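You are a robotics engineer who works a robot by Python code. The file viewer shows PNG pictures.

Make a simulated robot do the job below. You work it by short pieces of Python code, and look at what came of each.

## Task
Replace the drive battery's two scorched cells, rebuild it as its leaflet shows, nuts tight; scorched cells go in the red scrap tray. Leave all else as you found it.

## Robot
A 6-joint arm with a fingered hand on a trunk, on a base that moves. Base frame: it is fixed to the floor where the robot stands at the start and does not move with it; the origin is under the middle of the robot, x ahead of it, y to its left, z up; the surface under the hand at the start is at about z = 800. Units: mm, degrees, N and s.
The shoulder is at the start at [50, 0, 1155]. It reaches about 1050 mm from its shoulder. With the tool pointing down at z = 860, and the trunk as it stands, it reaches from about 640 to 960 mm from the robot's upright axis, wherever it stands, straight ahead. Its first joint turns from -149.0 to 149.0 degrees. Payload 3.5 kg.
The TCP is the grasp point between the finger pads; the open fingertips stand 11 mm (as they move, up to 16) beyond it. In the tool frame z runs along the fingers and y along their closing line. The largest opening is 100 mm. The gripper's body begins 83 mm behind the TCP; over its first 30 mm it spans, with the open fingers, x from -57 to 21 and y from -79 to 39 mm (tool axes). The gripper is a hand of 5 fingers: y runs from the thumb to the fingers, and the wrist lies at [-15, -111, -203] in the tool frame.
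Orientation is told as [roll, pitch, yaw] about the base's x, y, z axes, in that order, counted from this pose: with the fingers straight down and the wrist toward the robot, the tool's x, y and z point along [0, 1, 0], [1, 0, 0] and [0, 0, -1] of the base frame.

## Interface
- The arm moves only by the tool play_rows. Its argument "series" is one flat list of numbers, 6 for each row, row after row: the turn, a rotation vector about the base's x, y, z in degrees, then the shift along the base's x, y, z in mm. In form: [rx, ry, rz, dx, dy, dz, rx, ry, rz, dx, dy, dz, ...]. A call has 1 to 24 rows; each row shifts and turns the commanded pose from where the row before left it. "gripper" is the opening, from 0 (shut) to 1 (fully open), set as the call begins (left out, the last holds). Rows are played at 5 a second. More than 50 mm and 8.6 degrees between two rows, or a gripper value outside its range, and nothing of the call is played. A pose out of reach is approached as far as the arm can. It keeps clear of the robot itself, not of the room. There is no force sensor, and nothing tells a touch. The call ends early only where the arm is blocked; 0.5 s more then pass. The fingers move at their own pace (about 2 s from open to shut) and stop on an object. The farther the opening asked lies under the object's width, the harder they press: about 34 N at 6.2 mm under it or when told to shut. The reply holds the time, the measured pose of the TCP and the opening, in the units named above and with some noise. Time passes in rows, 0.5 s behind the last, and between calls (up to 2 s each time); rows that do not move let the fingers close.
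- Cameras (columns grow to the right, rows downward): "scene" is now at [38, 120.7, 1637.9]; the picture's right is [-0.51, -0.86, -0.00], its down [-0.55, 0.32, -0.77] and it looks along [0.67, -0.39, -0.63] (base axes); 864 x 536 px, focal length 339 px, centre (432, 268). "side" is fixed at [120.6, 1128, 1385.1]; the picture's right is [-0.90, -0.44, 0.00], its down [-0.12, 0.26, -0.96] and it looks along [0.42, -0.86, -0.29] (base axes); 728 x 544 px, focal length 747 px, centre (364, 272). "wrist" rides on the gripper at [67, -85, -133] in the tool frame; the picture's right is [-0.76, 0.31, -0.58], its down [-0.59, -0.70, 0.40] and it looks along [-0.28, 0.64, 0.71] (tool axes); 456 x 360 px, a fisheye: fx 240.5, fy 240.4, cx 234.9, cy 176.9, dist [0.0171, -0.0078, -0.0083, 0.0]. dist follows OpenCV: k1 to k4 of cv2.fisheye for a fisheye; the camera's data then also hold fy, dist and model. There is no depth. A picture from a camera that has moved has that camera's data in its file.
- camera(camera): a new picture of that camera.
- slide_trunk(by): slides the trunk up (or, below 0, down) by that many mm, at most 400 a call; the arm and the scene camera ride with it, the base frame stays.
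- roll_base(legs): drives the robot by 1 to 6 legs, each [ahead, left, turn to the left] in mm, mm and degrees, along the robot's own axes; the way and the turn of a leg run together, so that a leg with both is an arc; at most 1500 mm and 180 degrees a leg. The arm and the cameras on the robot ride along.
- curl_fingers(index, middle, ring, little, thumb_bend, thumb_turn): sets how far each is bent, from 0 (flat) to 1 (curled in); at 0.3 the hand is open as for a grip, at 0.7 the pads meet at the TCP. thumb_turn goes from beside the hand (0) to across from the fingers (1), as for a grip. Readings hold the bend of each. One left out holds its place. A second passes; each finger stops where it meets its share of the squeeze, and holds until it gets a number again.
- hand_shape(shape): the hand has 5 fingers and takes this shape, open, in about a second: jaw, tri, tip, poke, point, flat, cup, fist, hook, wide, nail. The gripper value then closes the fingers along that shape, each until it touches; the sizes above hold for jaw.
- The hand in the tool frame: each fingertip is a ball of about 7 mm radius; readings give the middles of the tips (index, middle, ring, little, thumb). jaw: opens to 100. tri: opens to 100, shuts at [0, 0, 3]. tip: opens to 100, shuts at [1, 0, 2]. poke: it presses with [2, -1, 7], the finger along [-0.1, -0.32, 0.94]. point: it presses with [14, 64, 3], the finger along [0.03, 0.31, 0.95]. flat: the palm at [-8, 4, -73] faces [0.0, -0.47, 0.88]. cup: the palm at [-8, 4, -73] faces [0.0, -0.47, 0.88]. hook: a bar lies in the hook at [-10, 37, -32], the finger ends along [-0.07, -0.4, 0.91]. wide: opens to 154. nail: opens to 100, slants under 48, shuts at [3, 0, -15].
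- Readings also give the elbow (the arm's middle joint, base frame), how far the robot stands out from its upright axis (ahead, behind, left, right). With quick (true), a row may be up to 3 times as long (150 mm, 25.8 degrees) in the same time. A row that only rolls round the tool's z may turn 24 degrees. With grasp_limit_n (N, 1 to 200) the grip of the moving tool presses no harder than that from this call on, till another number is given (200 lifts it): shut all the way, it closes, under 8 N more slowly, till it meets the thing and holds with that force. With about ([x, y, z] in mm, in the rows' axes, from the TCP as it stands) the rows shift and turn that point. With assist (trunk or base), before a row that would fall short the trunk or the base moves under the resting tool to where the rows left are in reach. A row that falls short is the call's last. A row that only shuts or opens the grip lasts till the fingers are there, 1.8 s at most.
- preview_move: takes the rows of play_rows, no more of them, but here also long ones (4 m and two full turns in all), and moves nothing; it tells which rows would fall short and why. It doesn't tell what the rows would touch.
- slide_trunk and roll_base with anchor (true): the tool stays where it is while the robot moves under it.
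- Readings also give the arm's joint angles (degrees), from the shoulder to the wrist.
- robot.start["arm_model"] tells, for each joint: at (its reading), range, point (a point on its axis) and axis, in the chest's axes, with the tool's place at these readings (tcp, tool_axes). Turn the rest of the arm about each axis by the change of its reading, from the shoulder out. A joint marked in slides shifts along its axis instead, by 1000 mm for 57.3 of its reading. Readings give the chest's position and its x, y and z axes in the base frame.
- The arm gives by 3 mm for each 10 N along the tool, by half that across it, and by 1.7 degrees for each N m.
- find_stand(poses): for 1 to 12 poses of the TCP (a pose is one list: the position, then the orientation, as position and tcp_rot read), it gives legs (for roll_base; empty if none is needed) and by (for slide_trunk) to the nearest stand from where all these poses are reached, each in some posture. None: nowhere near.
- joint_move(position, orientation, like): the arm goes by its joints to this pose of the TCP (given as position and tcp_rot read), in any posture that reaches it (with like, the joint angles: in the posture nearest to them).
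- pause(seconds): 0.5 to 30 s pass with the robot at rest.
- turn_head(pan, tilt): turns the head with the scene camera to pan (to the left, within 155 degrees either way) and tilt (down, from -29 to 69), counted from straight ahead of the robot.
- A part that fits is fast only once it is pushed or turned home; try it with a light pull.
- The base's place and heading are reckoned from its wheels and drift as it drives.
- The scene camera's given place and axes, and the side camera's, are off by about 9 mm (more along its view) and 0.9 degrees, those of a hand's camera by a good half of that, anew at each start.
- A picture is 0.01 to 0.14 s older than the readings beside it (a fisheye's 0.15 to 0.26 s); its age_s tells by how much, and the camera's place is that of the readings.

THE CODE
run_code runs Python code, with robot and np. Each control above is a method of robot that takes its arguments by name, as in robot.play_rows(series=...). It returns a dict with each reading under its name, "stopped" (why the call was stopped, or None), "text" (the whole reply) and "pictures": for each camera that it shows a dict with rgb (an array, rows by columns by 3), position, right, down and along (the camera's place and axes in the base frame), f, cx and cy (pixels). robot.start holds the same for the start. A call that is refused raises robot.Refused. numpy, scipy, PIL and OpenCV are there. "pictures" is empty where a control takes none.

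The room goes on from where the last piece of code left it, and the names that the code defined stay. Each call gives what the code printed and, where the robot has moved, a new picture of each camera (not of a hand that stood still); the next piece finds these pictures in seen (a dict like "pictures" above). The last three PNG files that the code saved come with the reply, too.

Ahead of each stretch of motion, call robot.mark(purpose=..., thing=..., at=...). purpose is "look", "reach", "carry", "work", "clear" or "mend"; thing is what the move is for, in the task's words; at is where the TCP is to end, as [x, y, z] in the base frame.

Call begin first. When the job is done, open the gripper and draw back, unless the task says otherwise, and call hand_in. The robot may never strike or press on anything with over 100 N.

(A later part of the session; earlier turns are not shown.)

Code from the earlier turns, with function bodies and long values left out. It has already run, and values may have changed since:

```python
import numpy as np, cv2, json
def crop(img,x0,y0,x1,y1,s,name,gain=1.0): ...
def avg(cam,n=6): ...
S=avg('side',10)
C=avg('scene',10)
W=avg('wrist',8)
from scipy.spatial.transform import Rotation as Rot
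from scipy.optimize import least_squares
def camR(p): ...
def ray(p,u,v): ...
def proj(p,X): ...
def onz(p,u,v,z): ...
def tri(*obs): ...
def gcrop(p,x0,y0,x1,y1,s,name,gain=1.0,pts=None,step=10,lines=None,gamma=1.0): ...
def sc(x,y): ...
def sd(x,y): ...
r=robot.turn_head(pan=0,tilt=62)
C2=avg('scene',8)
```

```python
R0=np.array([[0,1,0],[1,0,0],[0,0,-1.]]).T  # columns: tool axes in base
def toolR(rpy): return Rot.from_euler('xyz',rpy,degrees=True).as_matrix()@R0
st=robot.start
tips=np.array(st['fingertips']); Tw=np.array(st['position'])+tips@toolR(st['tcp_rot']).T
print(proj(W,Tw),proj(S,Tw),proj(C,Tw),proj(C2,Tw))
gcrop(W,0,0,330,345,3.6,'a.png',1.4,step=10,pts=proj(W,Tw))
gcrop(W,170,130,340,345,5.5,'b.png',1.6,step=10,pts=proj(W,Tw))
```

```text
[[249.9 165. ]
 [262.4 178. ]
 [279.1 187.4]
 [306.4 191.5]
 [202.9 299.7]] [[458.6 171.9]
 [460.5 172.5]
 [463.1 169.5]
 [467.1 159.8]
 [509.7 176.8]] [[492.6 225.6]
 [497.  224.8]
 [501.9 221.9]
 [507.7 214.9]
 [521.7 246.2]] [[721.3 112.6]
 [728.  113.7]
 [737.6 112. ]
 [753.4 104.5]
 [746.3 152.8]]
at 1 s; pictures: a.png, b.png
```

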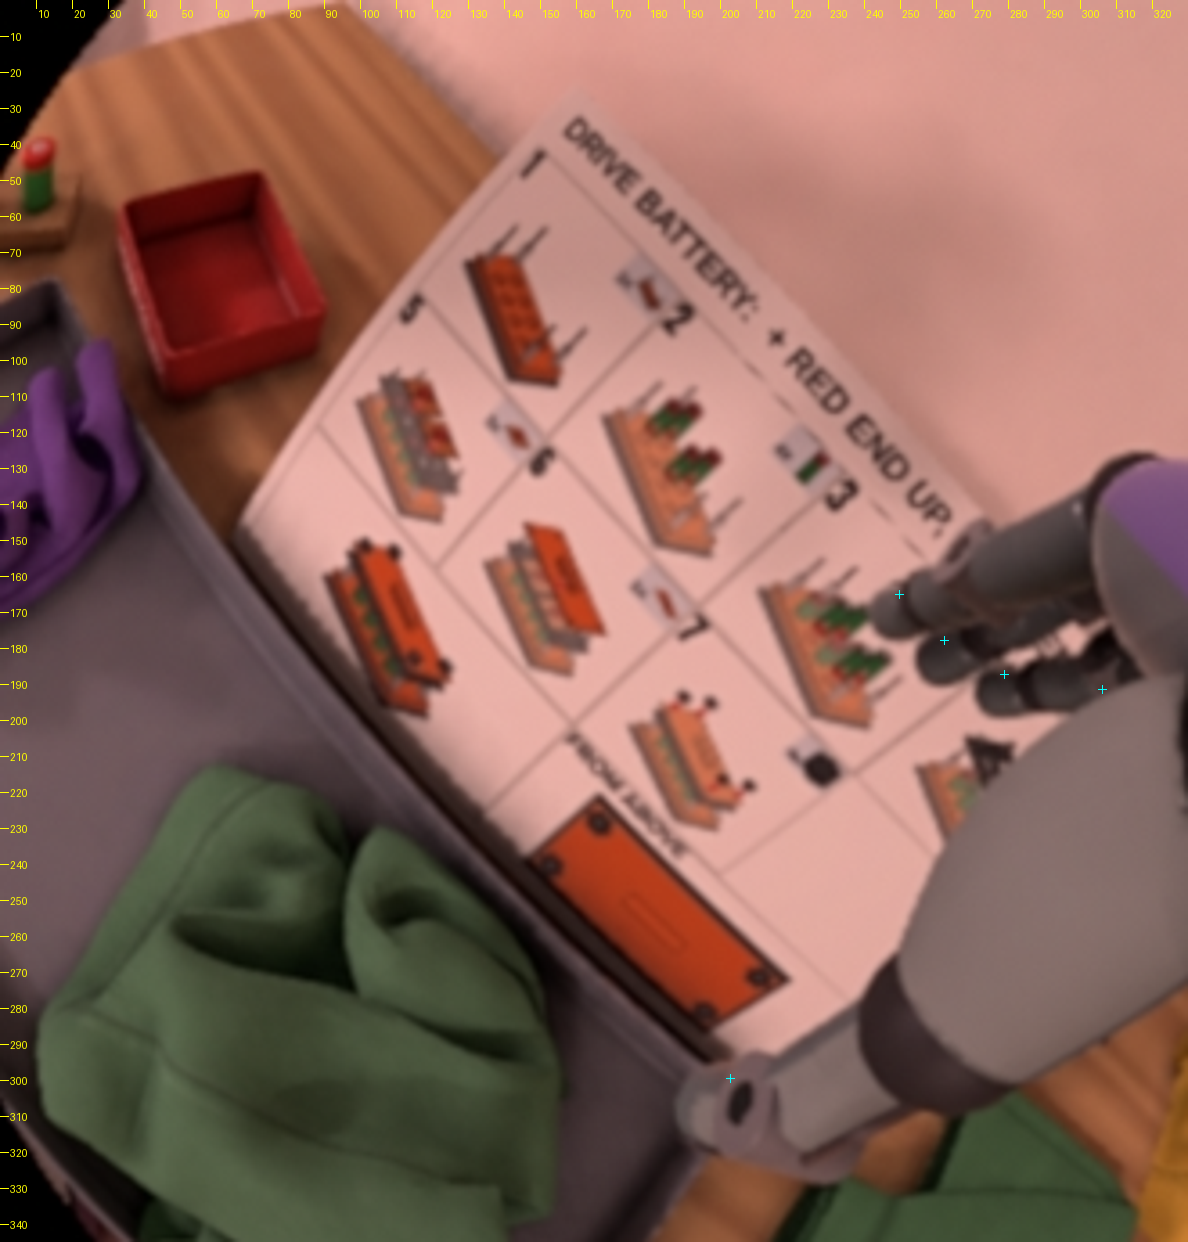

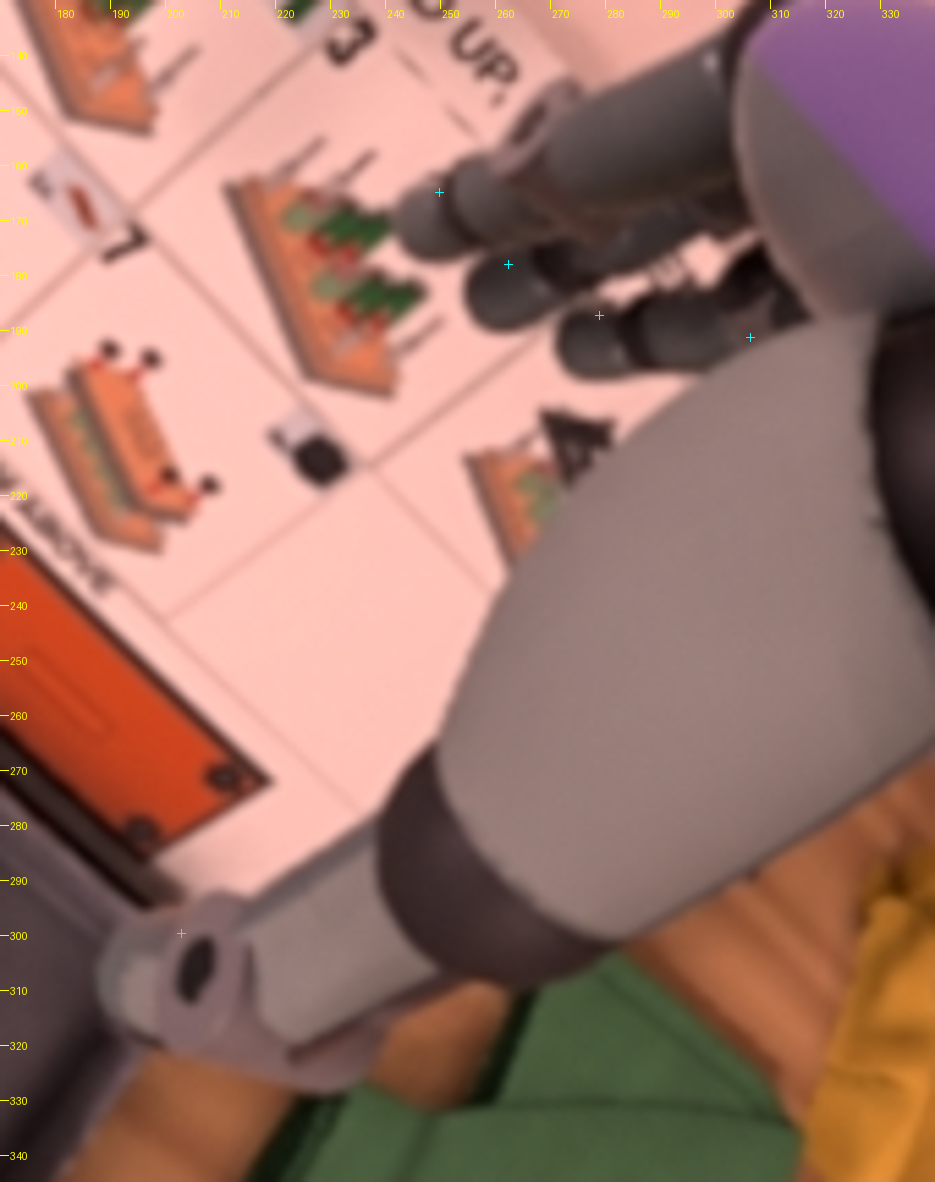

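```python
def avg(cam,n=6):
    ims=[];ps=[];Rs=[]
    for i in range(n):
        r=robot.camera(camera=cam); p=r['pictures'][cam]; ims.append(p['rgb'].astype(np.float32)); ps.append(p['position']); Rs.append(camR(p))
    p=dict(p); p['rgb']=np.mean(ims,0); p['position']=np.mean(ps,0)
    U,_,V=np.linalg.svd(np.mean(Rs,0)); R=U@V; p['right'],p['down'],p['along']=R; p['cam']=cam; p['stance']=STANCE; return p
STANCE=0
for p,c in((S,'side'),(C,'scene'),(C2,'scene'),(W,'wrist')): p['cam']=c;p['stance']=0
PICS={'S':S,'C':C,'C2':C2,'W':W}
OBS=[]  # (pic,point,u,v,sigma)
def add(pic,x0,y0,s,d,sig=0.6):
    global OBS
    for k,(a,b) in d.items():
        OBS=[o for o in OBS if not(o[0]==pic and o[1]==k)]
        OBS.append((pic,k,x0+a/s,y0+b/s,sig))
add('C',280,190,4.5,dict(nutBL=(402,233),nutFL=(423,285),baseFL=(421,413),leafTL=(527,164),trayBL=(244,476),trayBR=(444,455),trayFR=(449,569),trayFL=(231,582),cellA=(125,631),cellB=(81,698),foot=(538,411),g12=(707,303),g21=(854,397),g13=(966,248),g11=(837,275),p_nut=(952,263),aTL=(911,411),aTR=(1052,379),aBL=(919,472),aBR=(1058,437),g20=(591,452)))
add('C2',410,50,3.4,dict(nutBL=(470,120),nutFL=(467,172),baseFL=(414,286),leafTL=(619,81),trayBL=(269,281),trayBR=(420,322),trayFL=(228,353),cellA=(148,359),cellB=(104,392),foot=(503,320),g12=(712,272),g21=(789,402),g13=(985,309),g11=(846,290),p_nut=(958,321),aTL=(830,444),aTR=(980,468),aBL=(807,494),aBR=(953,519),g20=(542,365)))
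add('S',245,110,4,dict(nutBL=(83,641),nutFL=(179,666),baseFL=(185,866),leafTL=(390,397),trayBL=(90,910),trayBR=(329,845),trayFR=(452,901),trayFL=(219,975),cellA=(184,990),cellB=(215,1038),foot=(335,847),g12=(601,560),g21=(762,668),g13=(803,497),g11=(708,527),p_nut=(795,514),aTL=(821,694),aTR=(927,653),aBL=(848,761),aBR=(951,713),g20=(548,752)))
add('W',0,0,3.6,dict(leafTL=(578,84),trayBL=(261,171),trayBR=(325,305),trayFR=(165,358),trayFL=(122,204),cellA=(38,148),g12=(550,443),g21=(575,724),g13=(853,774),g11=(695,604),p_nut=(820,768),aTL=(598,820),aTR=(761,977),aBL=(550,865),aBR=(705,1013),g20=(318,428)),0.8)
add('S',0,0,1,dict(tabBL=(75,373),tabFL=(341,503),tabFR=(689,266)),1.0)
add('C',0,0,1,dict(tabBL=(253,278),tabFL=(231,461),tabFR=(732,309)),1.0)
add('C2',0,0,1,dict(tabBL=(420,86),tabFL=(365,237)),1.0)
add('W',0,0,1,dict(tabBL=(96,1)),1.5)
KNOWN={'f0':Tw[0],'f1':Tw[1],'f2':Tw[2],'f4':Tw[4]}
add('W',0,0,1,dict(f0=(248.6,169.9),f1=(261.4,183.2),f2=(278.2,192.2),f4=(199.6,307.3)),0.7)
add('S',245,110,4,dict(f4=(1082,277),f0=(879,254)),0.7)
add('C',280,190,4.5,dict(f4=(1094,226),f0=(958,133)),0.8)
add('C2',410,50,3.4,dict(f4=(1156,326),f0=(1068,185)),0.8)
CAL={c:np.zeros(6) for c in('side','scene','wrist')}
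DRIFT={}
def cor(p,cal=None,drift=None):
    cal=cal or CAL; drift=DRIFT if drift is None else drift
    x=cal[p['cam']]; R=camR(p); q=dict(p)
    pos=np.array(p['position'])+R.T@x[3:]; R2=Rot.from_rotvec(np.radians(x[:3])).as_matrix()@R
    if p['cam']!='side' and p['stance'] in drift:
        d=drift[p['stance']]; Q=Rot.from_euler('z',d[2],degrees=True).as_matrix(); pos=Q@pos+[d[0],d[1],0]; R2=R2@Q.T
    q['position']=pos; q['right'],q['down'],q['along']=R2; return q
ZK={'tabBL':800,'tabFL':800,'tabFR':800}
def BA():
    names=sorted({o[1] for o in OBS}-set(KNOWN)); X0=[]
    for n in names: X0.append(tri(*[(cor(PICS[o[0]]),o[2],o[3]) for o in OBS if o[1]==n])[0])
    cams=list(CAL)
    def un(x): return {c:x[6*i:6*i+6] for i,c in enumerate(cams)},dict(zip(names,x[18:].reshape(-1,3)))
    def f(x):
        cal,pt=un(x); pp={k:cor(v,cal) for k,v in PICS.items()}; pt={**pt,**KNOWN}; r=[]
        for o in OBS: r+=list((proj(pp[o[0]],pt[o[1]])-o[2:4])/o[4])
        for c in cams:
            s=0.55 if c=='wrist' else 1
            r+=list(cal[c][:3]/(0.6*s))+list(cal[c][3:]/(np.array([5,5,9])*s))
        zs=[pt[k][2] for k in ZK]; r+=[(z-np.mean(zs))/1 for z in zs]+[(np.mean(zs)-800)/10]
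        return np.array(r)
    s=least_squares(f,np.r_[np.concatenate([CAL[c] for c in cams]),np.ravel(X0)],loss='soft_l1')
    cal,pt=un(s.x); CAL.update(cal); r=f(s.x)[:2*len(OBS)].reshape(-1,2)
    print('rms',np.sqrt((r**2).mean()),[(o[0],o[1],e.round(1)) for o,e in zip(OBS,r) if np.abs(e).max()>2])
    return pt
PT=BA()
np.set_printoptions(precision=2); print(CAL); np.set_printoptions(precision=1)
e=PT['tabFL']-PT['tabFR']; tv=e/np.linalg.norm(e); nv=np.array([tv[1],-tv[0],0]); print(np.degrees(np.arctan2(nv[1],nv[0])))
for k,v in PT.items(): print(k,v,'n,t',round(v@nv),round(v@tv))
Sc=cor(S)
for k,(a,b),z in[('nutBR',(317,569),PT['nutBL'][2]),('nutFR',(410,588),PT['nutBL'][2]),('leafTR',(822,296),PT['leafTL'][2])]:
    v=onz(Sc,245+a/4,110+b/4,z); print(k,v,round(v@nv),round(v@tv))
```

```text
rms 0.6435298183522987 [('C', 'trayFR', array([-1.3, -2.7])), ('C', 'tabFL', array([1.1, 2.5]))]
{'side': array([ 0.  ,  0.24,  0.52, -5.57, -1.04, -8.9 ]), 'scene': array([ 0.78,  0.01, -0.34, -0.85,  0.09,  4.56]), 'wrist': array([-0.48,  0.12,  0.24,  1.67, -2.48,  2.89])}
-12.911880760548456
aBL [ 657.8 -449.6  826.1] n,t 742 -291
aBR [ 630.6 -561.7  828. ] n,t 740 -407
aTL [ 678.6 -453.4  864.2] n,t 763 -290
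aTR [ 652.3 -567.7  863.6] n,t 763 -408
baseFL [ 933.8 -160.   808.1] n,t 946 53
cellA [770.3 106.4 870.6] n,t 727 276
cellB [731.8 144.3 870.8] n,t 681 304
foot [ 887.9 -241.6  802.7] n,t 919 -37
g11 [ 742.1 -424.3  965.6] n,t 818 -248
g12 [ 766.7 -329.8  962.9] n,t 821 -150
g13 [ 720.9 -524.7  964.6] n,t 820 -350
g20 [ 746.4 -220.5  886.2] n,t 777 -48
g21 [ 702.4 -415.8  886.2] n,t 778 -248
leafTL [ 849.1 -234.3 1064.9] n,t 880 -39
nutBL [1021.1 -195.7  916.4] n,t 1039 37
nutFL [ 950.4 -182.5  915.4] n,t 967 34
p_nut [ 720.3 -512.2  954.9] n,t 817 -338
tabBL [1187.3  211.2  798.6] n,t 1110 471
tabFL [538.4 358.2 798.7] n,t 445 470
tabFR [  197.  -1131.    798.7] n,t 445 -1058
trayBL [896.6 -10.  843.9] n,t 876 191
trayBR [ 837.5 -142.5  846.4] n,t 848 48
trayFL [799.2  31.9 844.8] n,t 772 210
trayFR [ 741.1 -101.   844.5] n,t 745 67
nutBR [ 982.  -391.5  916.4] 1045 -162
nutFR [ 912.1 -379.5  916.4] 974 -166
leafTR [ 754.  -638.5 1064.9] 878 -454
at 1 s; pictures: none, as the robot has not moved
```

```python
def nt(X): X=np.asarray(X); return np.array([X@nv,X@tv,X[2]])
def xyz(n,t,z): return n*nv+t*tv+np.array([0,0,z])
C2c=cor(C2);Cc=cor(C);Wc_=cor(W)
print('case',[onz(C2c,u,v,z) for u,v,z in[(396,315,0),(396,385,0),(392,309,90),(392,390,90)]])
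print('leg',nt(onz(C2c,410,292,0)),nt(onz(Cc,318,490,0)))
print('shelf',nt(tri((Sc,604,410),(Cc,628,358))[0]),nt(tri((C2c,411,268),(Cc,308,463))[0]))
print('wall foot',[nt(onz(C2c,u,v,0)) for u,v in[(290,195),(330,201),(160,172)]])
print('blue',[nt(onz(C2c,u,v,805)) for u,v in[(727,177),(745,180),(770,143)]])
gcrop(C2,300,270,460,420,5,'a.png',2.5,step=10,gamma=0.8)
gcrop(S,450,40,650,200,6,'b.png',1.8,step=10,gamma=0.9,pts=proj(Sc,np.array([[482.2,-459.6,1330.2],[416.4,-390.3,1303.8]])))
gcrop(C,480,135,620,300,6,'c.png',1.8,step=10,gamma=0.9,pts=proj(Cc,np.array([[482.2,-459.6,1330.2],[416.4,-390.3,1303.8]])))
```

```text
case [array([589.7, 351.4,   0. ]), array([258.4, 336.8,   0. ]), array([587.9, 361.4,  90. ]), array([225.4, 343.4,  90. ])]
leg [631.2 437.2  -0. ] [631.7 439.7   0. ]
shelf [  629.7 -1025.6   292.3] [599.1 402.8 343.1]
wall foot [array([1084.2, 1293.1,   -0. ]), array([1093.6, 1043.6,    0. ]), array([1077.7, 2158.4,    0. ])]
blue [array([ 887.3, -544.6,  805. ]), array([ 886.5, -595.6,  805. ]), array([1069.6, -704. ,  805. ])]
at 1 s; pictures: a.png, b.png, c.png
```

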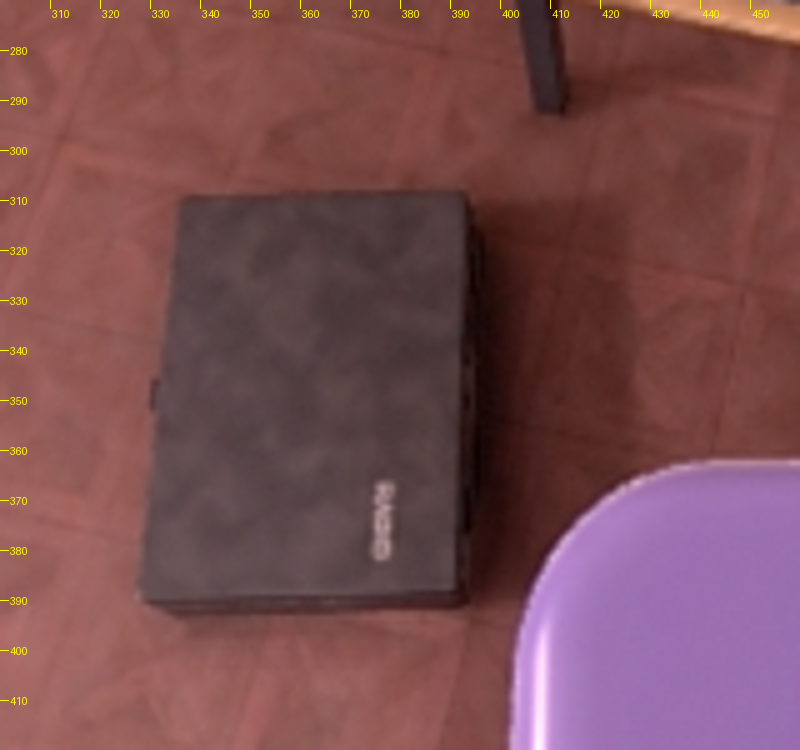

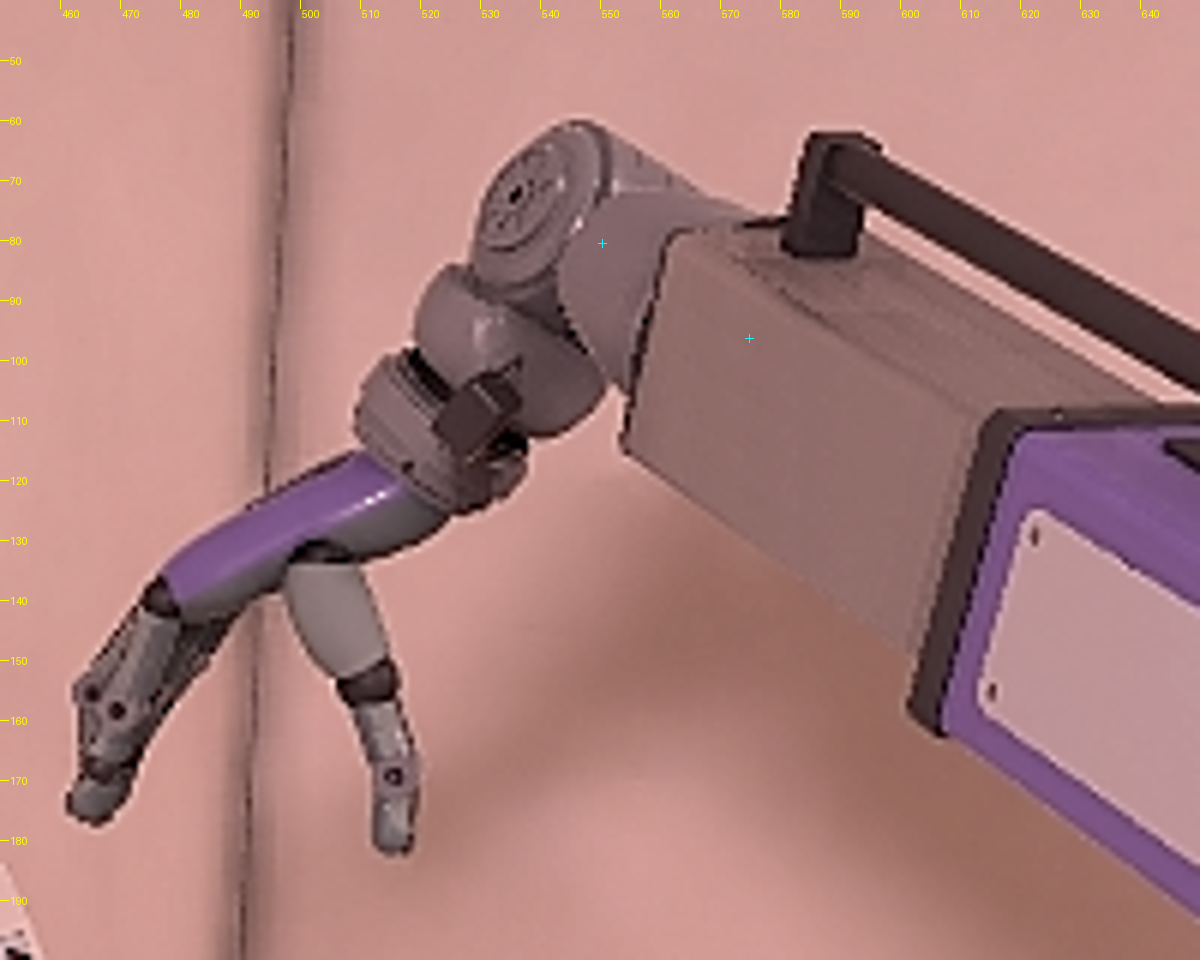

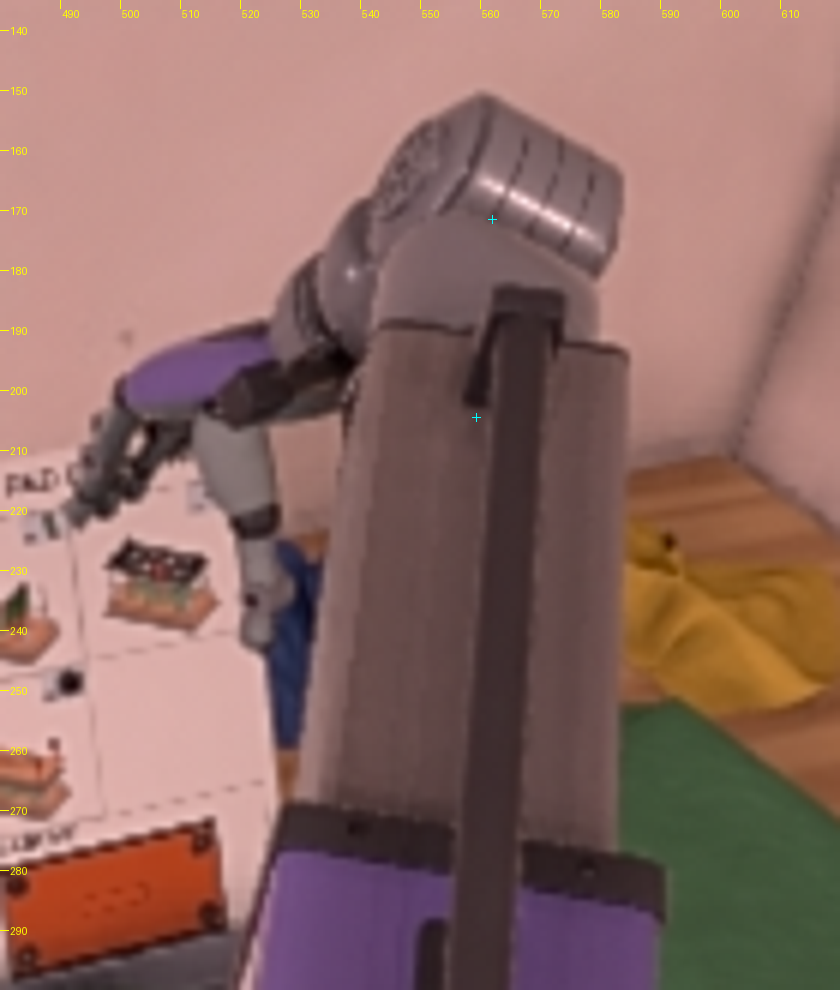

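```python
WC=np.array([-14.9,-111.3,-202.8]); AX=np.array([0,0.6023,0.7983]); CAMP=np.array([67,-85,-133.])
def perp(a):
    u=np.cross(a,[0,0,1.]) if abs(a[2])<0.95 else np.cross(a,[1.,0,0]); u/=np.linalg.norm(u); return u,np.cross(a,u)
def ring(c,a,r,n=16):
    u,v=perp(a); th=np.linspace(0,2*np.pi,n+1); return c+r*(np.outer(np.cos(th),u)+np.outer(np.sin(th),v))
def sq(c,a,h,n=4):
    u,v=perp(a); q=[(-1,-1),(1,-1),(1,1),(-1,1),(-1,-1)]; P=[]
    for i in range(4):
        for s in np.arange(n)/n: P.append(np.array(q[i])*(1-s)+np.array(q[i+1])*s)
    P.append(q[0]); P=np.array(P); return c+h*(np.outer(P[:,0],u)+np.outer(P[:,1],v))
def armrings(p,R,sh,dense=False):
    w=p+R@WC; a=R@AX; d=w-sh; L=np.linalg.norm(d); d=d/L; j5=np.cross(d,a); j5/=np.linalg.norm(j5); out=[]
    for s,r in[(25,32),(40,34),(55,35),(68,33),(80,33),(95,33),(110,25)]: out.append(ring(w+a*s,a,r))
    for s in(-36,-18,0,18,36): out.append(ring(w+j5*s,j5,30))
    for s,r in[(25,30),(40,38),(55,41),(70,41)]: out.append(ring(w-d*s,d,r))
    for s in (np.arange(78,L-400,12) if dense else (78,L-400)): out.append(sq(w-d*s,d,42))
    for s in (np.arange(100,415,20) if dense else(410,)): out.append(sq(sh+d*s,d,51))
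    c=p+R@(CAMP-np.array([-0.28,0.64,0.71])*10)
    for k in range(3): out.append(ring(c,np.eye(3)[k],17,8))
    return out
p0=np.array(st['position']);Rs=toolR(st['tcp_rot']);sh0=np.array([48.8,0.3,1154.9])
rg=armrings(p0,Rs,sh0)
gcrop(S,450,40,650,200,6,'b.png',1.8,step=10,gamma=0.9,lines=[proj(Sc,x) for x in rg])
gcrop(C,480,135,620,300,6,'c.png',1.8,step=10,gamma=0.9,lines=[proj(Cc,x) for x in rg])
```

```text
at 1 s; pictures: b.png, c.png
```

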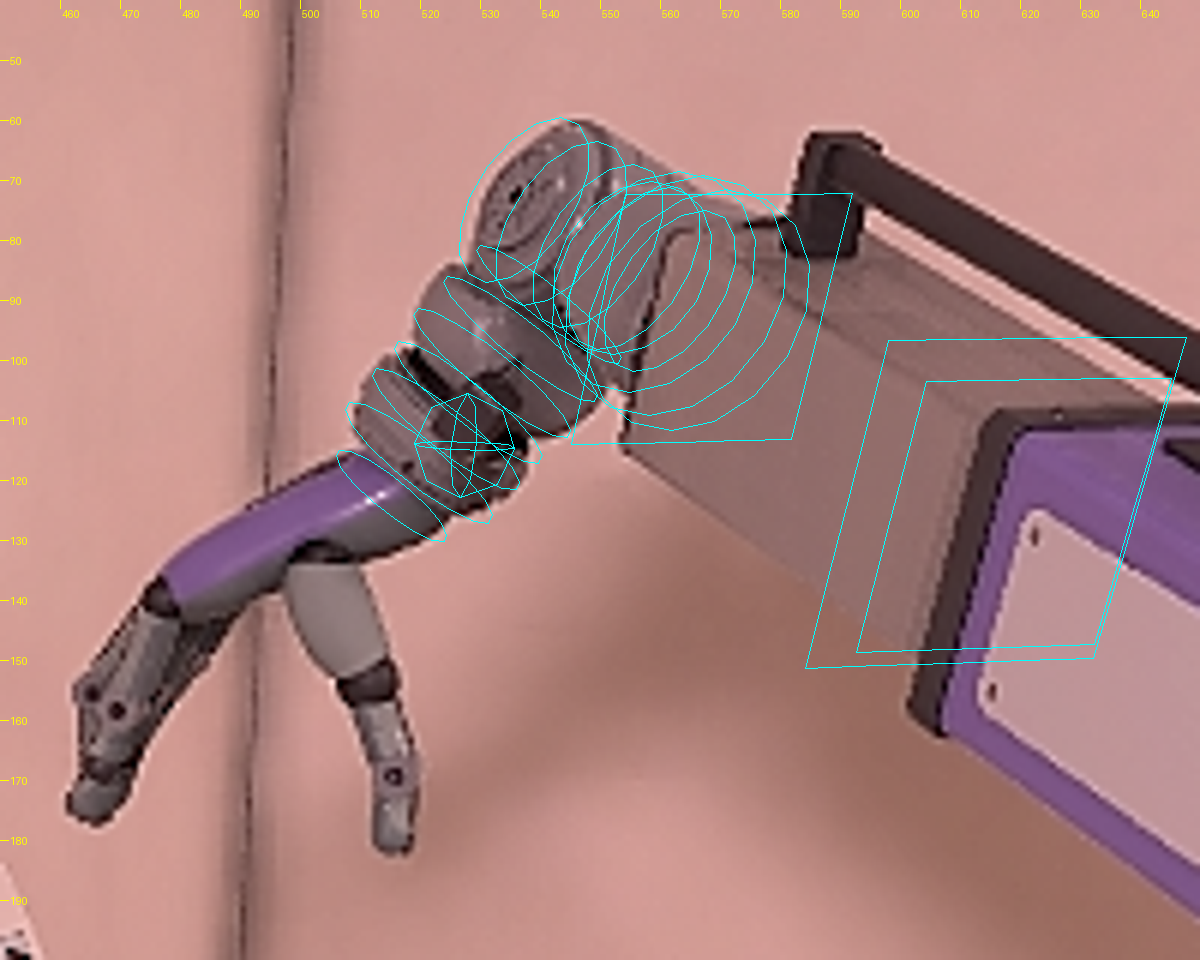

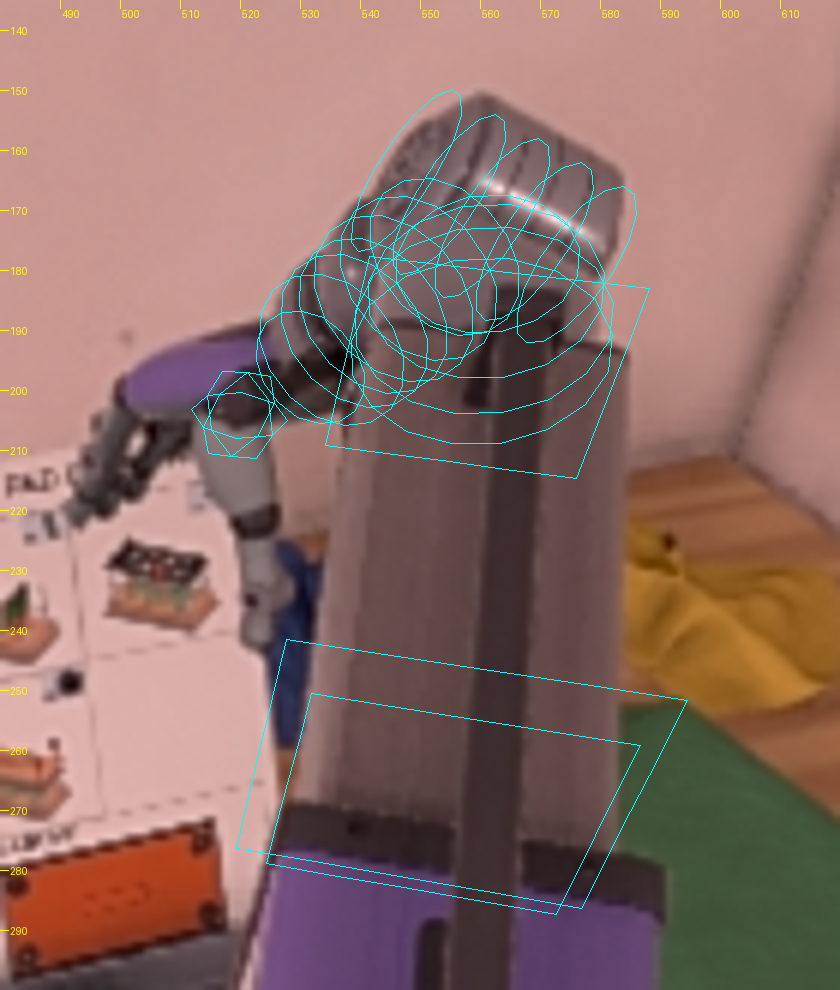

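```python
def armrings(p,R,sh,dense=False):
    w=p+R@WC; a=R@AX; d=w-sh; L=np.linalg.norm(d); d=d/L; j5=np.cross(d,a); j5/=np.linalg.norm(j5); out=[]
    for s,r in[(25,30),(35,32),(45,34),(55,35),(68,33),(80,33),(95,33),(110,25)]: out.append(ring(w+a*s,a,r,24))
    for s in(-34,-18,0,18,34): out.append(ring(w+j5*s,j5,29,24))
    for s,r in[(25,30),(40,37),(55,38),(70,38),(85,38)]: out.append(ring(w-d*s,d,r,24))
    for s in (np.arange(96,L-365,12) if dense else (96,L-370)): out.append(sq(w-d*s,d,38))
    for s in (np.arange(95,380,20) if dense else(375,)): out.append(sq(sh+d*s,d,47))
    c=p+R@(CAMP+[0,-2,-12])
    for k in range(3): out.append(ring(c,np.eye(3)[k],18,8))
    return out
def brief(r):
    print({k:r[k] for k in('time_s','position','tcp_rot','opening','joint angles','chest position','stopped') if k in r})
robot.mark(purpose="reach",thing="drive battery",at=[740,-580,1186])
r=robot.slide_trunk(by=60); brief(r)
r=robot.roll_base(legs=[[264,8,-13.2]]); print(r['text'])
r=robot.turn_head(pan=-6,tilt=48); brief(r)
STANCE=1
```

```text
{'time_s': 2.7, 'position': [595.3, -445.6, 1185.3], 'tcp_rot': [0.2, 0.1, -0.1], 'opening': 99.7, 'joint angles': [46.7, 105.4, 0.0, 10.1, 26.5, -79.4, -45.5], 'chest position': [0.8, -0.5, 1215.0], 'stopped': None}
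time_s: 4.9
position: [738.7, -591.5, 1186.9]
tcp_rot: [0.1, 0.2, -13.3]
opening: 99.7
shape: jaw
bend: [0.3, 0.3, 0.3, 0.3, 0.3, 0.98]
fingertips: [[6.5, 55.5, -0.4], [-11.2, 57.0, 3.5], [-28.1, 56.9, -0.8], [-42.7, 53.3, -21.1], [-0.1, -57.7, 3.2]]
joint angles: [46.7, 105.4, 0.0, 10.1, 26.5, -79.4, -45.5]
elbow: [579.9, -498.0, 1364.2]
trunk travel left (down, up): [-710.0, 0.0]
robot x, y, heading: [262.0, -21.1, -12.7]
stands out: [667.0, 339.0, 310.0, 513.0]
chest position: [263.0, -22.8, 1214.8]
chest axes: [[0.9731, -0.2304, -0.0006], [0.2304, 0.9731, 0.0004], [0.0005, -0.0006, 1.0]]
head pan, tilt: [0.1, 62.0]
{'time_s': 6.1, 'position': [738.3, -591.2, 1187.1], 'tcp_rot': [0.1, 0.2, -13.3], 'opening': 99.7, 'joint angles': [46.7, 105.4, 0.0, 10.1, 26.5, -79.4, -45.5], 'chest position': [262.6, -22.7, 1214.8], 'stopped': None}
at 6 s; pictures: scene, wrist, side
```

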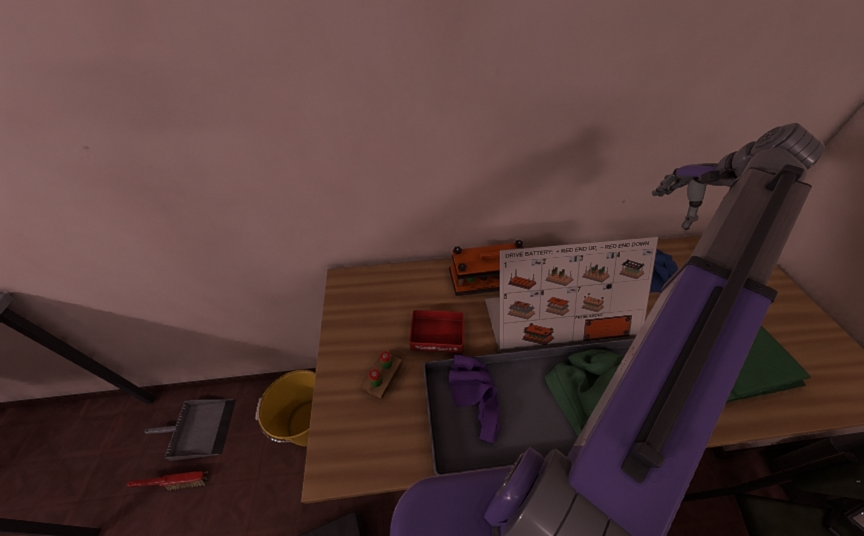

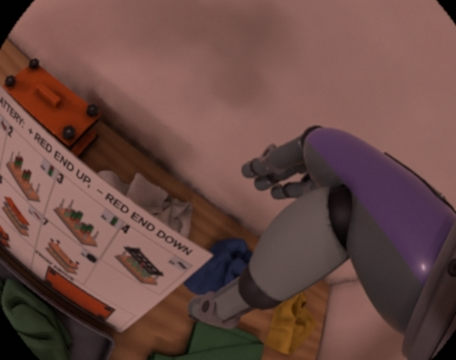

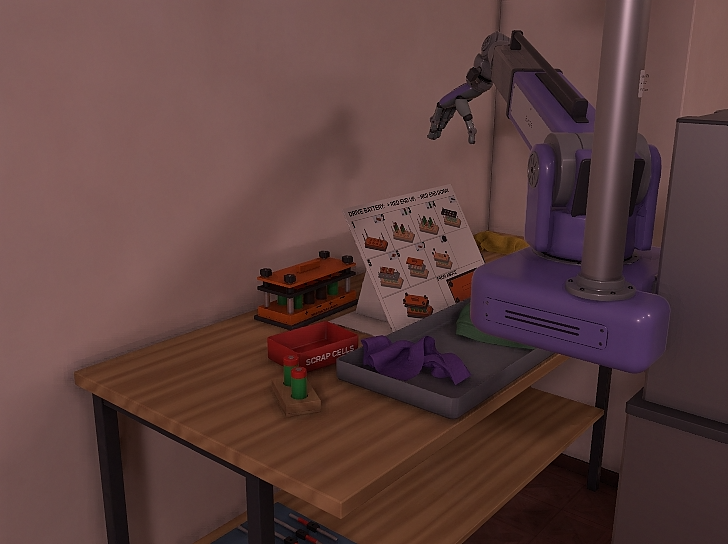

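```python
W1=avg('wrist',10); C3=avg('scene',10); S1=avg('side',6)
PICS.update(W1=W1,C3=C3,S1=S1)
gcrop(W1,0,40,230,345,4.2,'a.png',1.5,step=10)
gcrop(C3,350,160,720,410,3.6,'b.png',1.7,step=10)
gcrop(S1,400,20,560,160,6,'c.png',1.7,step=10)
```

```text
at 6 s; pictures: a.png, b.png, c.png
```

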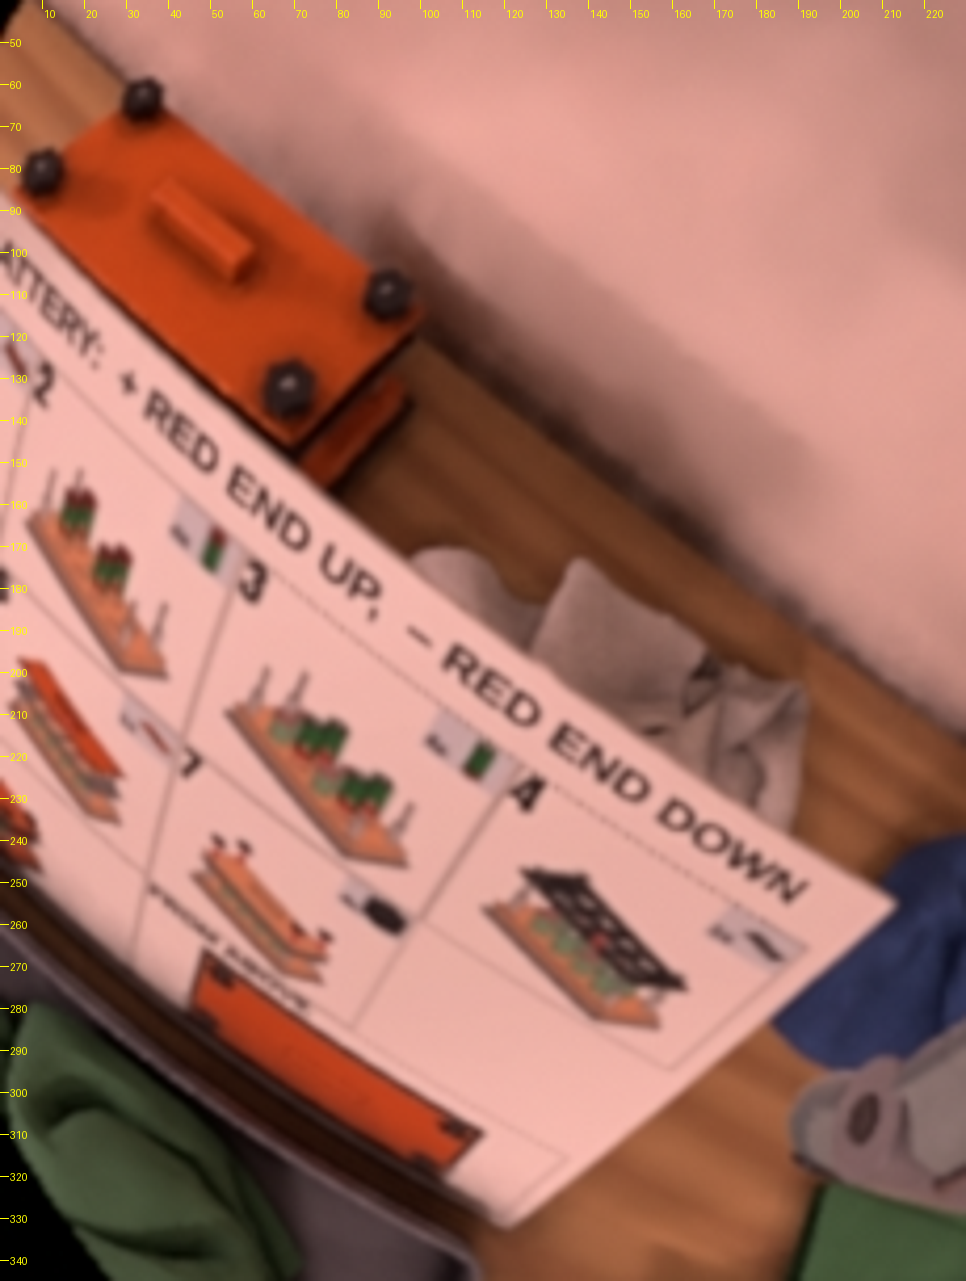

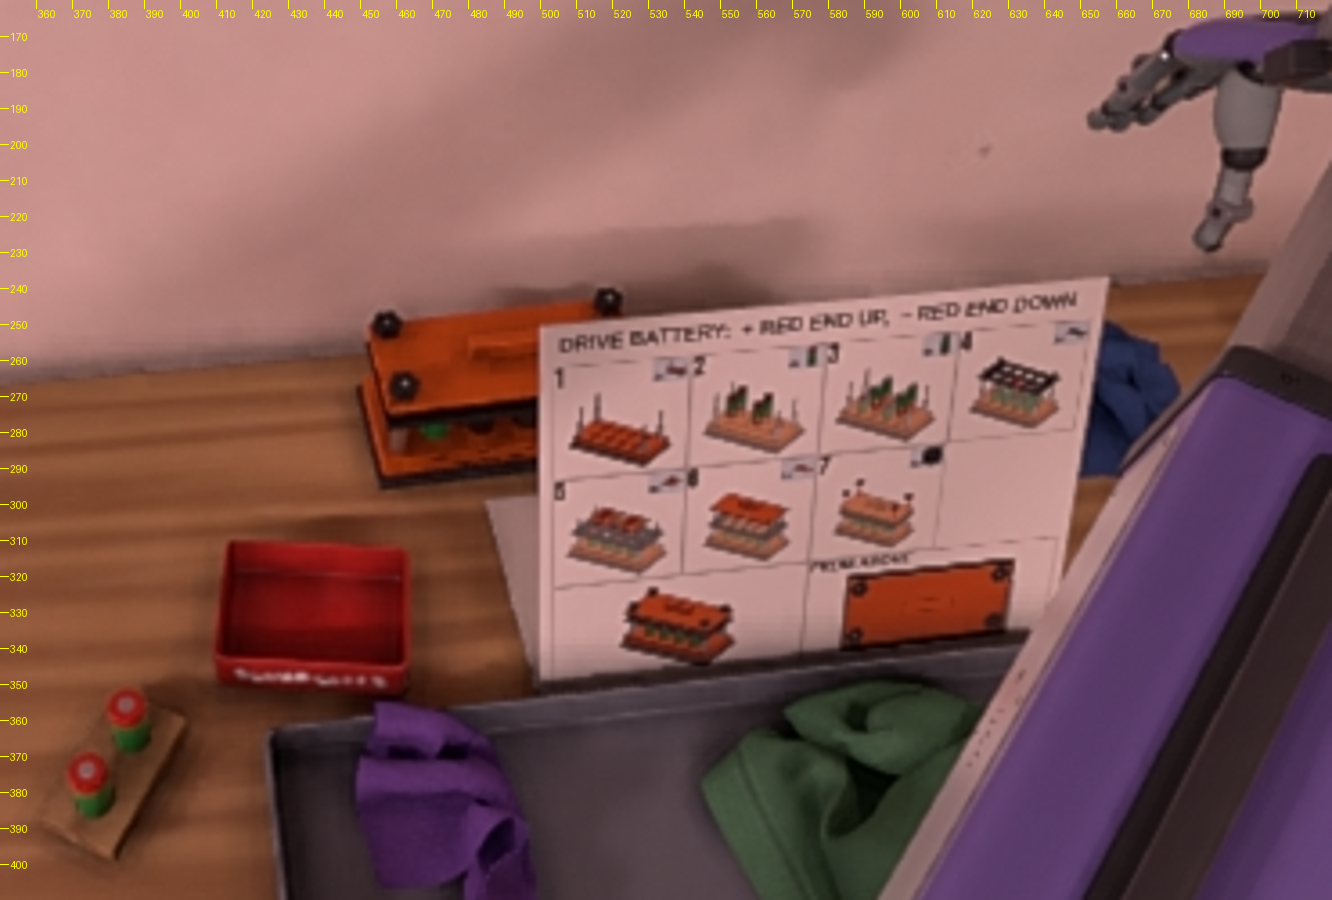

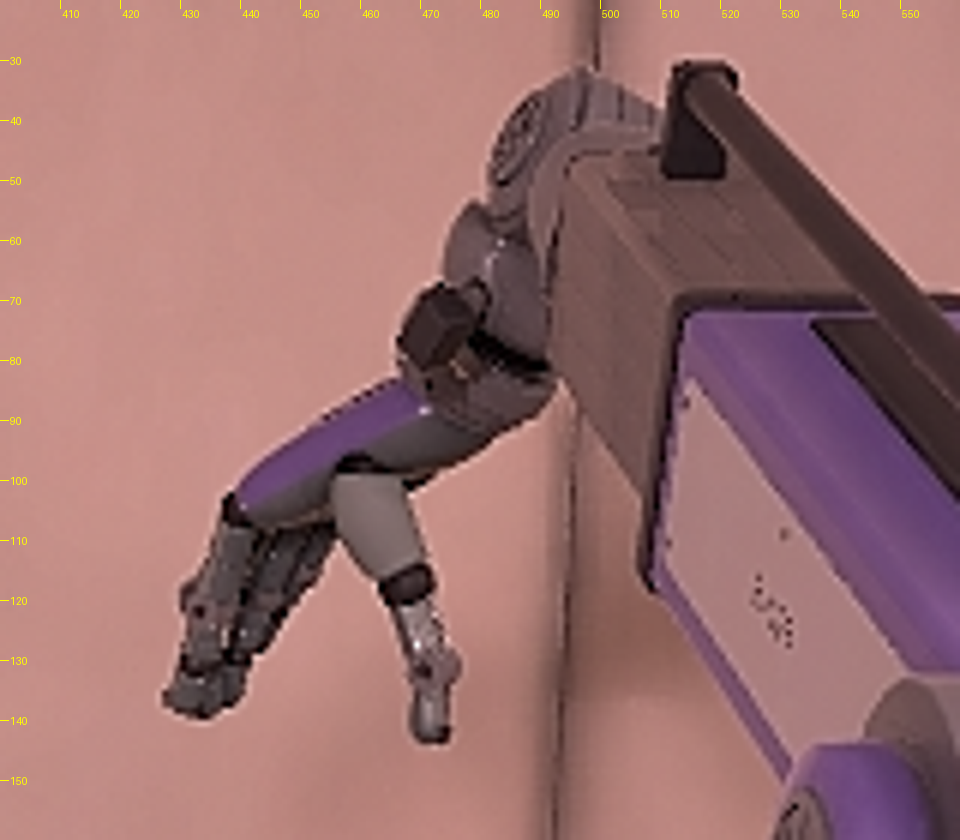

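```python
add('W1',0,40,4.2,dict(nutBL=(141,96),nutFL=(42,169),nutBR=(386,292),nutFR=(287,386),leafTR=(898,904),g12=(184,754),g13=(421,921),g21=(142,872),p_nut=(384,915),aTL=(221,974),aTR=(455,1130),g14=(669,1068),g04=(806,946),g03=(525,763)),0.8)
OBS=[o for o in OBS if not(o[0]=='W1' and o[1]=='g12')]
add('W1',0,40,4.2,dict(g11=(184,754)),0.8)
add('C3',350,160,3.6,dict(nutBL=(386,321),nutFL=(403,383),nutBR=(608,298),baseFL=(381,486),leafTL=(540,325),leafTR=(1109,277),trayBL=(229,541),trayBR=(408,548),trayFR=(409,666),trayFL=(216,657),cellA=(126,704),cellB=(87,770),foot=(485,502),g12=(686,470),g11=(817,456),g13=(947,443),g21=(809,562),p_nut=(932,455),aTL=(857,587),aTR=(1001,571),aBL=(854,636),g20=(553,589),g14=(1073,429),g04=(1090,319),g03=(958,332)))
add('C3',0,0,1,dict(tabBL=(329,268),tabFL=(302,503)),1.0)
add('S',245,110,4,dict(nutBR=(317,569),nutFR=(410,588),leafTR=(822,296),g14=(885,470),g04=(836,342)))
r=robot.pause(seconds=0.5) if False else None
p1=np.array([738.4,-591.3,1187.0]);T1=p1+tips@toolR([0.1,0.2,-13.3]).T
KN={k:(0,v) for k,v in KNOWN.items()}
KN.update(h0=(1,T1[0]),h4=(1,T1[4]))
add('C3',350,160,3.6,dict(h0=(1098,120),h4=(1208,237)),0.7)
add('S1',400,20,6,dict(h0=(184,696),h4=(431,723)),0.7)
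DRIFT={0:np.zeros(3)}
def BA(verbose=True):
    cnt={}
    for o in OBS: cnt[o[1]]=cnt.get(o[1],0)+1
    names=sorted(k for k in cnt if k not in KN and cnt[k]>1); ob=[o for o in OBS if o[1] in KN or o[1] in names]
    X0=[tri(*[(cor(PICS[o[0]]),o[2],o[3]) for o in ob if o[1]==n])[0] for n in names]
    cams=list(CAL); byp={}
    for o in ob: byp.setdefault(o[0],[]).append(o)
    ob=[o for k in byp for o in byp[k]]
    def un(x): return {c:x[6*i:6*i+6] for i,c in enumerate(cams)},{0:x[18:21]},dict(zip(names,x[21:].reshape(-1,3)))
    def f(x):
        cal,dr,pt=un(x); r=[]
        for k,(s,v) in KN.items():
            if s in dr: d=dr[s]; v=Rot.from_euler('z',d[2],degrees=True).apply(v)+[d[0],d[1],0]
            pt[k]=v
        for k,os in byp.items():
            r+=list(((proj(cor(PICS[k],cal,dr),np.array([pt[o[1]] for o in os]))-np.array([o[2:4] for o in os]))/np.array([[o[4]] for o in os])).ravel())
        for c in cams:
            s=0.55 if c=='wrist' else 1
            r+=list(cal[c][:3]/(0.6*s))+list(cal[c][3:]/(np.array([5,5,9])*s))
        r+=list(dr[0]/[6,6,0.6])
        zs=[pt[k][2] for k in ZK]; r+=[(z-np.mean(zs))/1 for z in zs]+[(np.mean(zs)-800)/10]
        return np.array(r)
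    s=least_squares(f,np.r_[np.concatenate([CAL[c] for c in cams]),DRIFT[0],np.ravel(X0)],loss='soft_l1')
    cal,dr,pt=un(s.x); CAL.update(cal); DRIFT.update(dr); r=f(s.x)[:2*len(ob)].reshape(-1,2)
    if verbose:
        print('rms',np.sqrt((r**2).mean()),[(o[0],o[1],e.round(1)) for o,e in zip(ob,r) if np.abs(e).max()>2])
        with np.printoptions(precision=2): print(CAL,DRIFT)
    return pt
PT=BA()
e=PT['tabFL']-PT['tabFR']; print(np.degrees(np.arctan2(-e[0],e[1])))
for k,v in PT.items(): print(k,v,nt(v))
```

```text
rms 0.6539204026054897 [('C', 'trayFR', array([-0.8, -3.2])), ('C', 'tabFL', array([0.9, 3.4])), ('C2', 'trayFL', array([0.7, 2. ])), ('S', 'baseFL', array([2.1, 1.8])), ('W1', 'g11', array([-0.9, -3.2]))]
{'side': array([  0.03,   0.24,   0.52,  -4.03,  -1.76, -11.75]), 'scene': array([ 0.78,  0.01, -0.34, -0.87,  0.17,  4.59]), 'wrist': array([-0.52,  0.06,  0.23,  1.47, -2.34,  3.05])} {0: array([-1.21, -0.33, -0.08])}
-12.905729436893965
aBL [ 656.4 -451.1  825.6] [ 740.6 -293.   825.6]
aBR [ 629.2 -563.4  827.4] [ 739.2 -408.5  827.4]
aTL [ 677.6 -455.4  863.2] [ 762.2 -292.5  863.2]
aTR [ 650.9 -568.9  863.5] [ 761.5 -409.1  863.5]
baseFL [ 931.9 -161.6  807.4] [944.4  50.7 807.4]
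cellA [769.8 105.2 870. ] [726.8 274.5 870. ]
cellB [731.  143.1 870.2] [680.5 302.9 870.2]
foot [ 887.2 -243.4  801.8] [919.2 -39.  801.8]
g03 [ 764.5 -536.7 1034.6] [ 865.1 -352.2 1034.6]
g04 [ 740.3 -633.  1037.7] [ 863.  -451.6 1037.7]
g11 [ 741.4 -427.3  963.7] [ 818.2 -250.8  963.7]
g12 [ 765.4 -330.8  962.4] [ 820.  -151.4  962.4]
g13 [ 719.9 -526.3  963.6] [ 819.3 -352.1  963.6]
g14 [ 699.1 -623.8  961.5] [ 820.8 -451.8  961.5]
g20 [ 745.1 -222.   885.7] [775.9 -49.8 885.7]
g21 [ 700.1 -415.9  886.9] [ 775.4 -248.9  886.9]
leafTL [ 848.6 -235.7 1064.7] [ 879.8  -40.1 1064.7]
leafTR [ 754.8 -647.9 1063.2] [ 880.5 -462.8 1063.2]
nutBL [1021.9 -198.5  915.1] [1040.4   34.9  915.1]
nutBR [ 982.2 -394.9  915.3] [1045.6 -165.4  915.3]
nutFL [ 951.2 -185.   914.3] [968.5  32.2 914.3]
nutFR [ 911.  -381.1  915.8] [ 973.1 -167.9  915.8]
p_nut [ 718.5 -513.8  954.7] [ 815.2 -340.2  954.7]
tabBL [1189.7  208.3  797.8] [1113.   468.8  797.8]
tabFL [536.1 358.1 798.1] [442.6 468.9 798.1]
tabFR [  194.5 -1132.8   798. ] [  442.7 -1060.7   798. ]
trayBL [896.3 -11.4 843.2] [876.2 189.2 843.2]
trayBR [ 837.2 -144.5  845.8] [848.3  46.2 845.8]
trayFL [798.5  30.5 844.1] [771.5 208.1 844.1]
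trayFR [ 741.1 -103.9  843.8] [745.6  64.4 843.8]
at 6 s; pictures: none, as the robot has not moved
```

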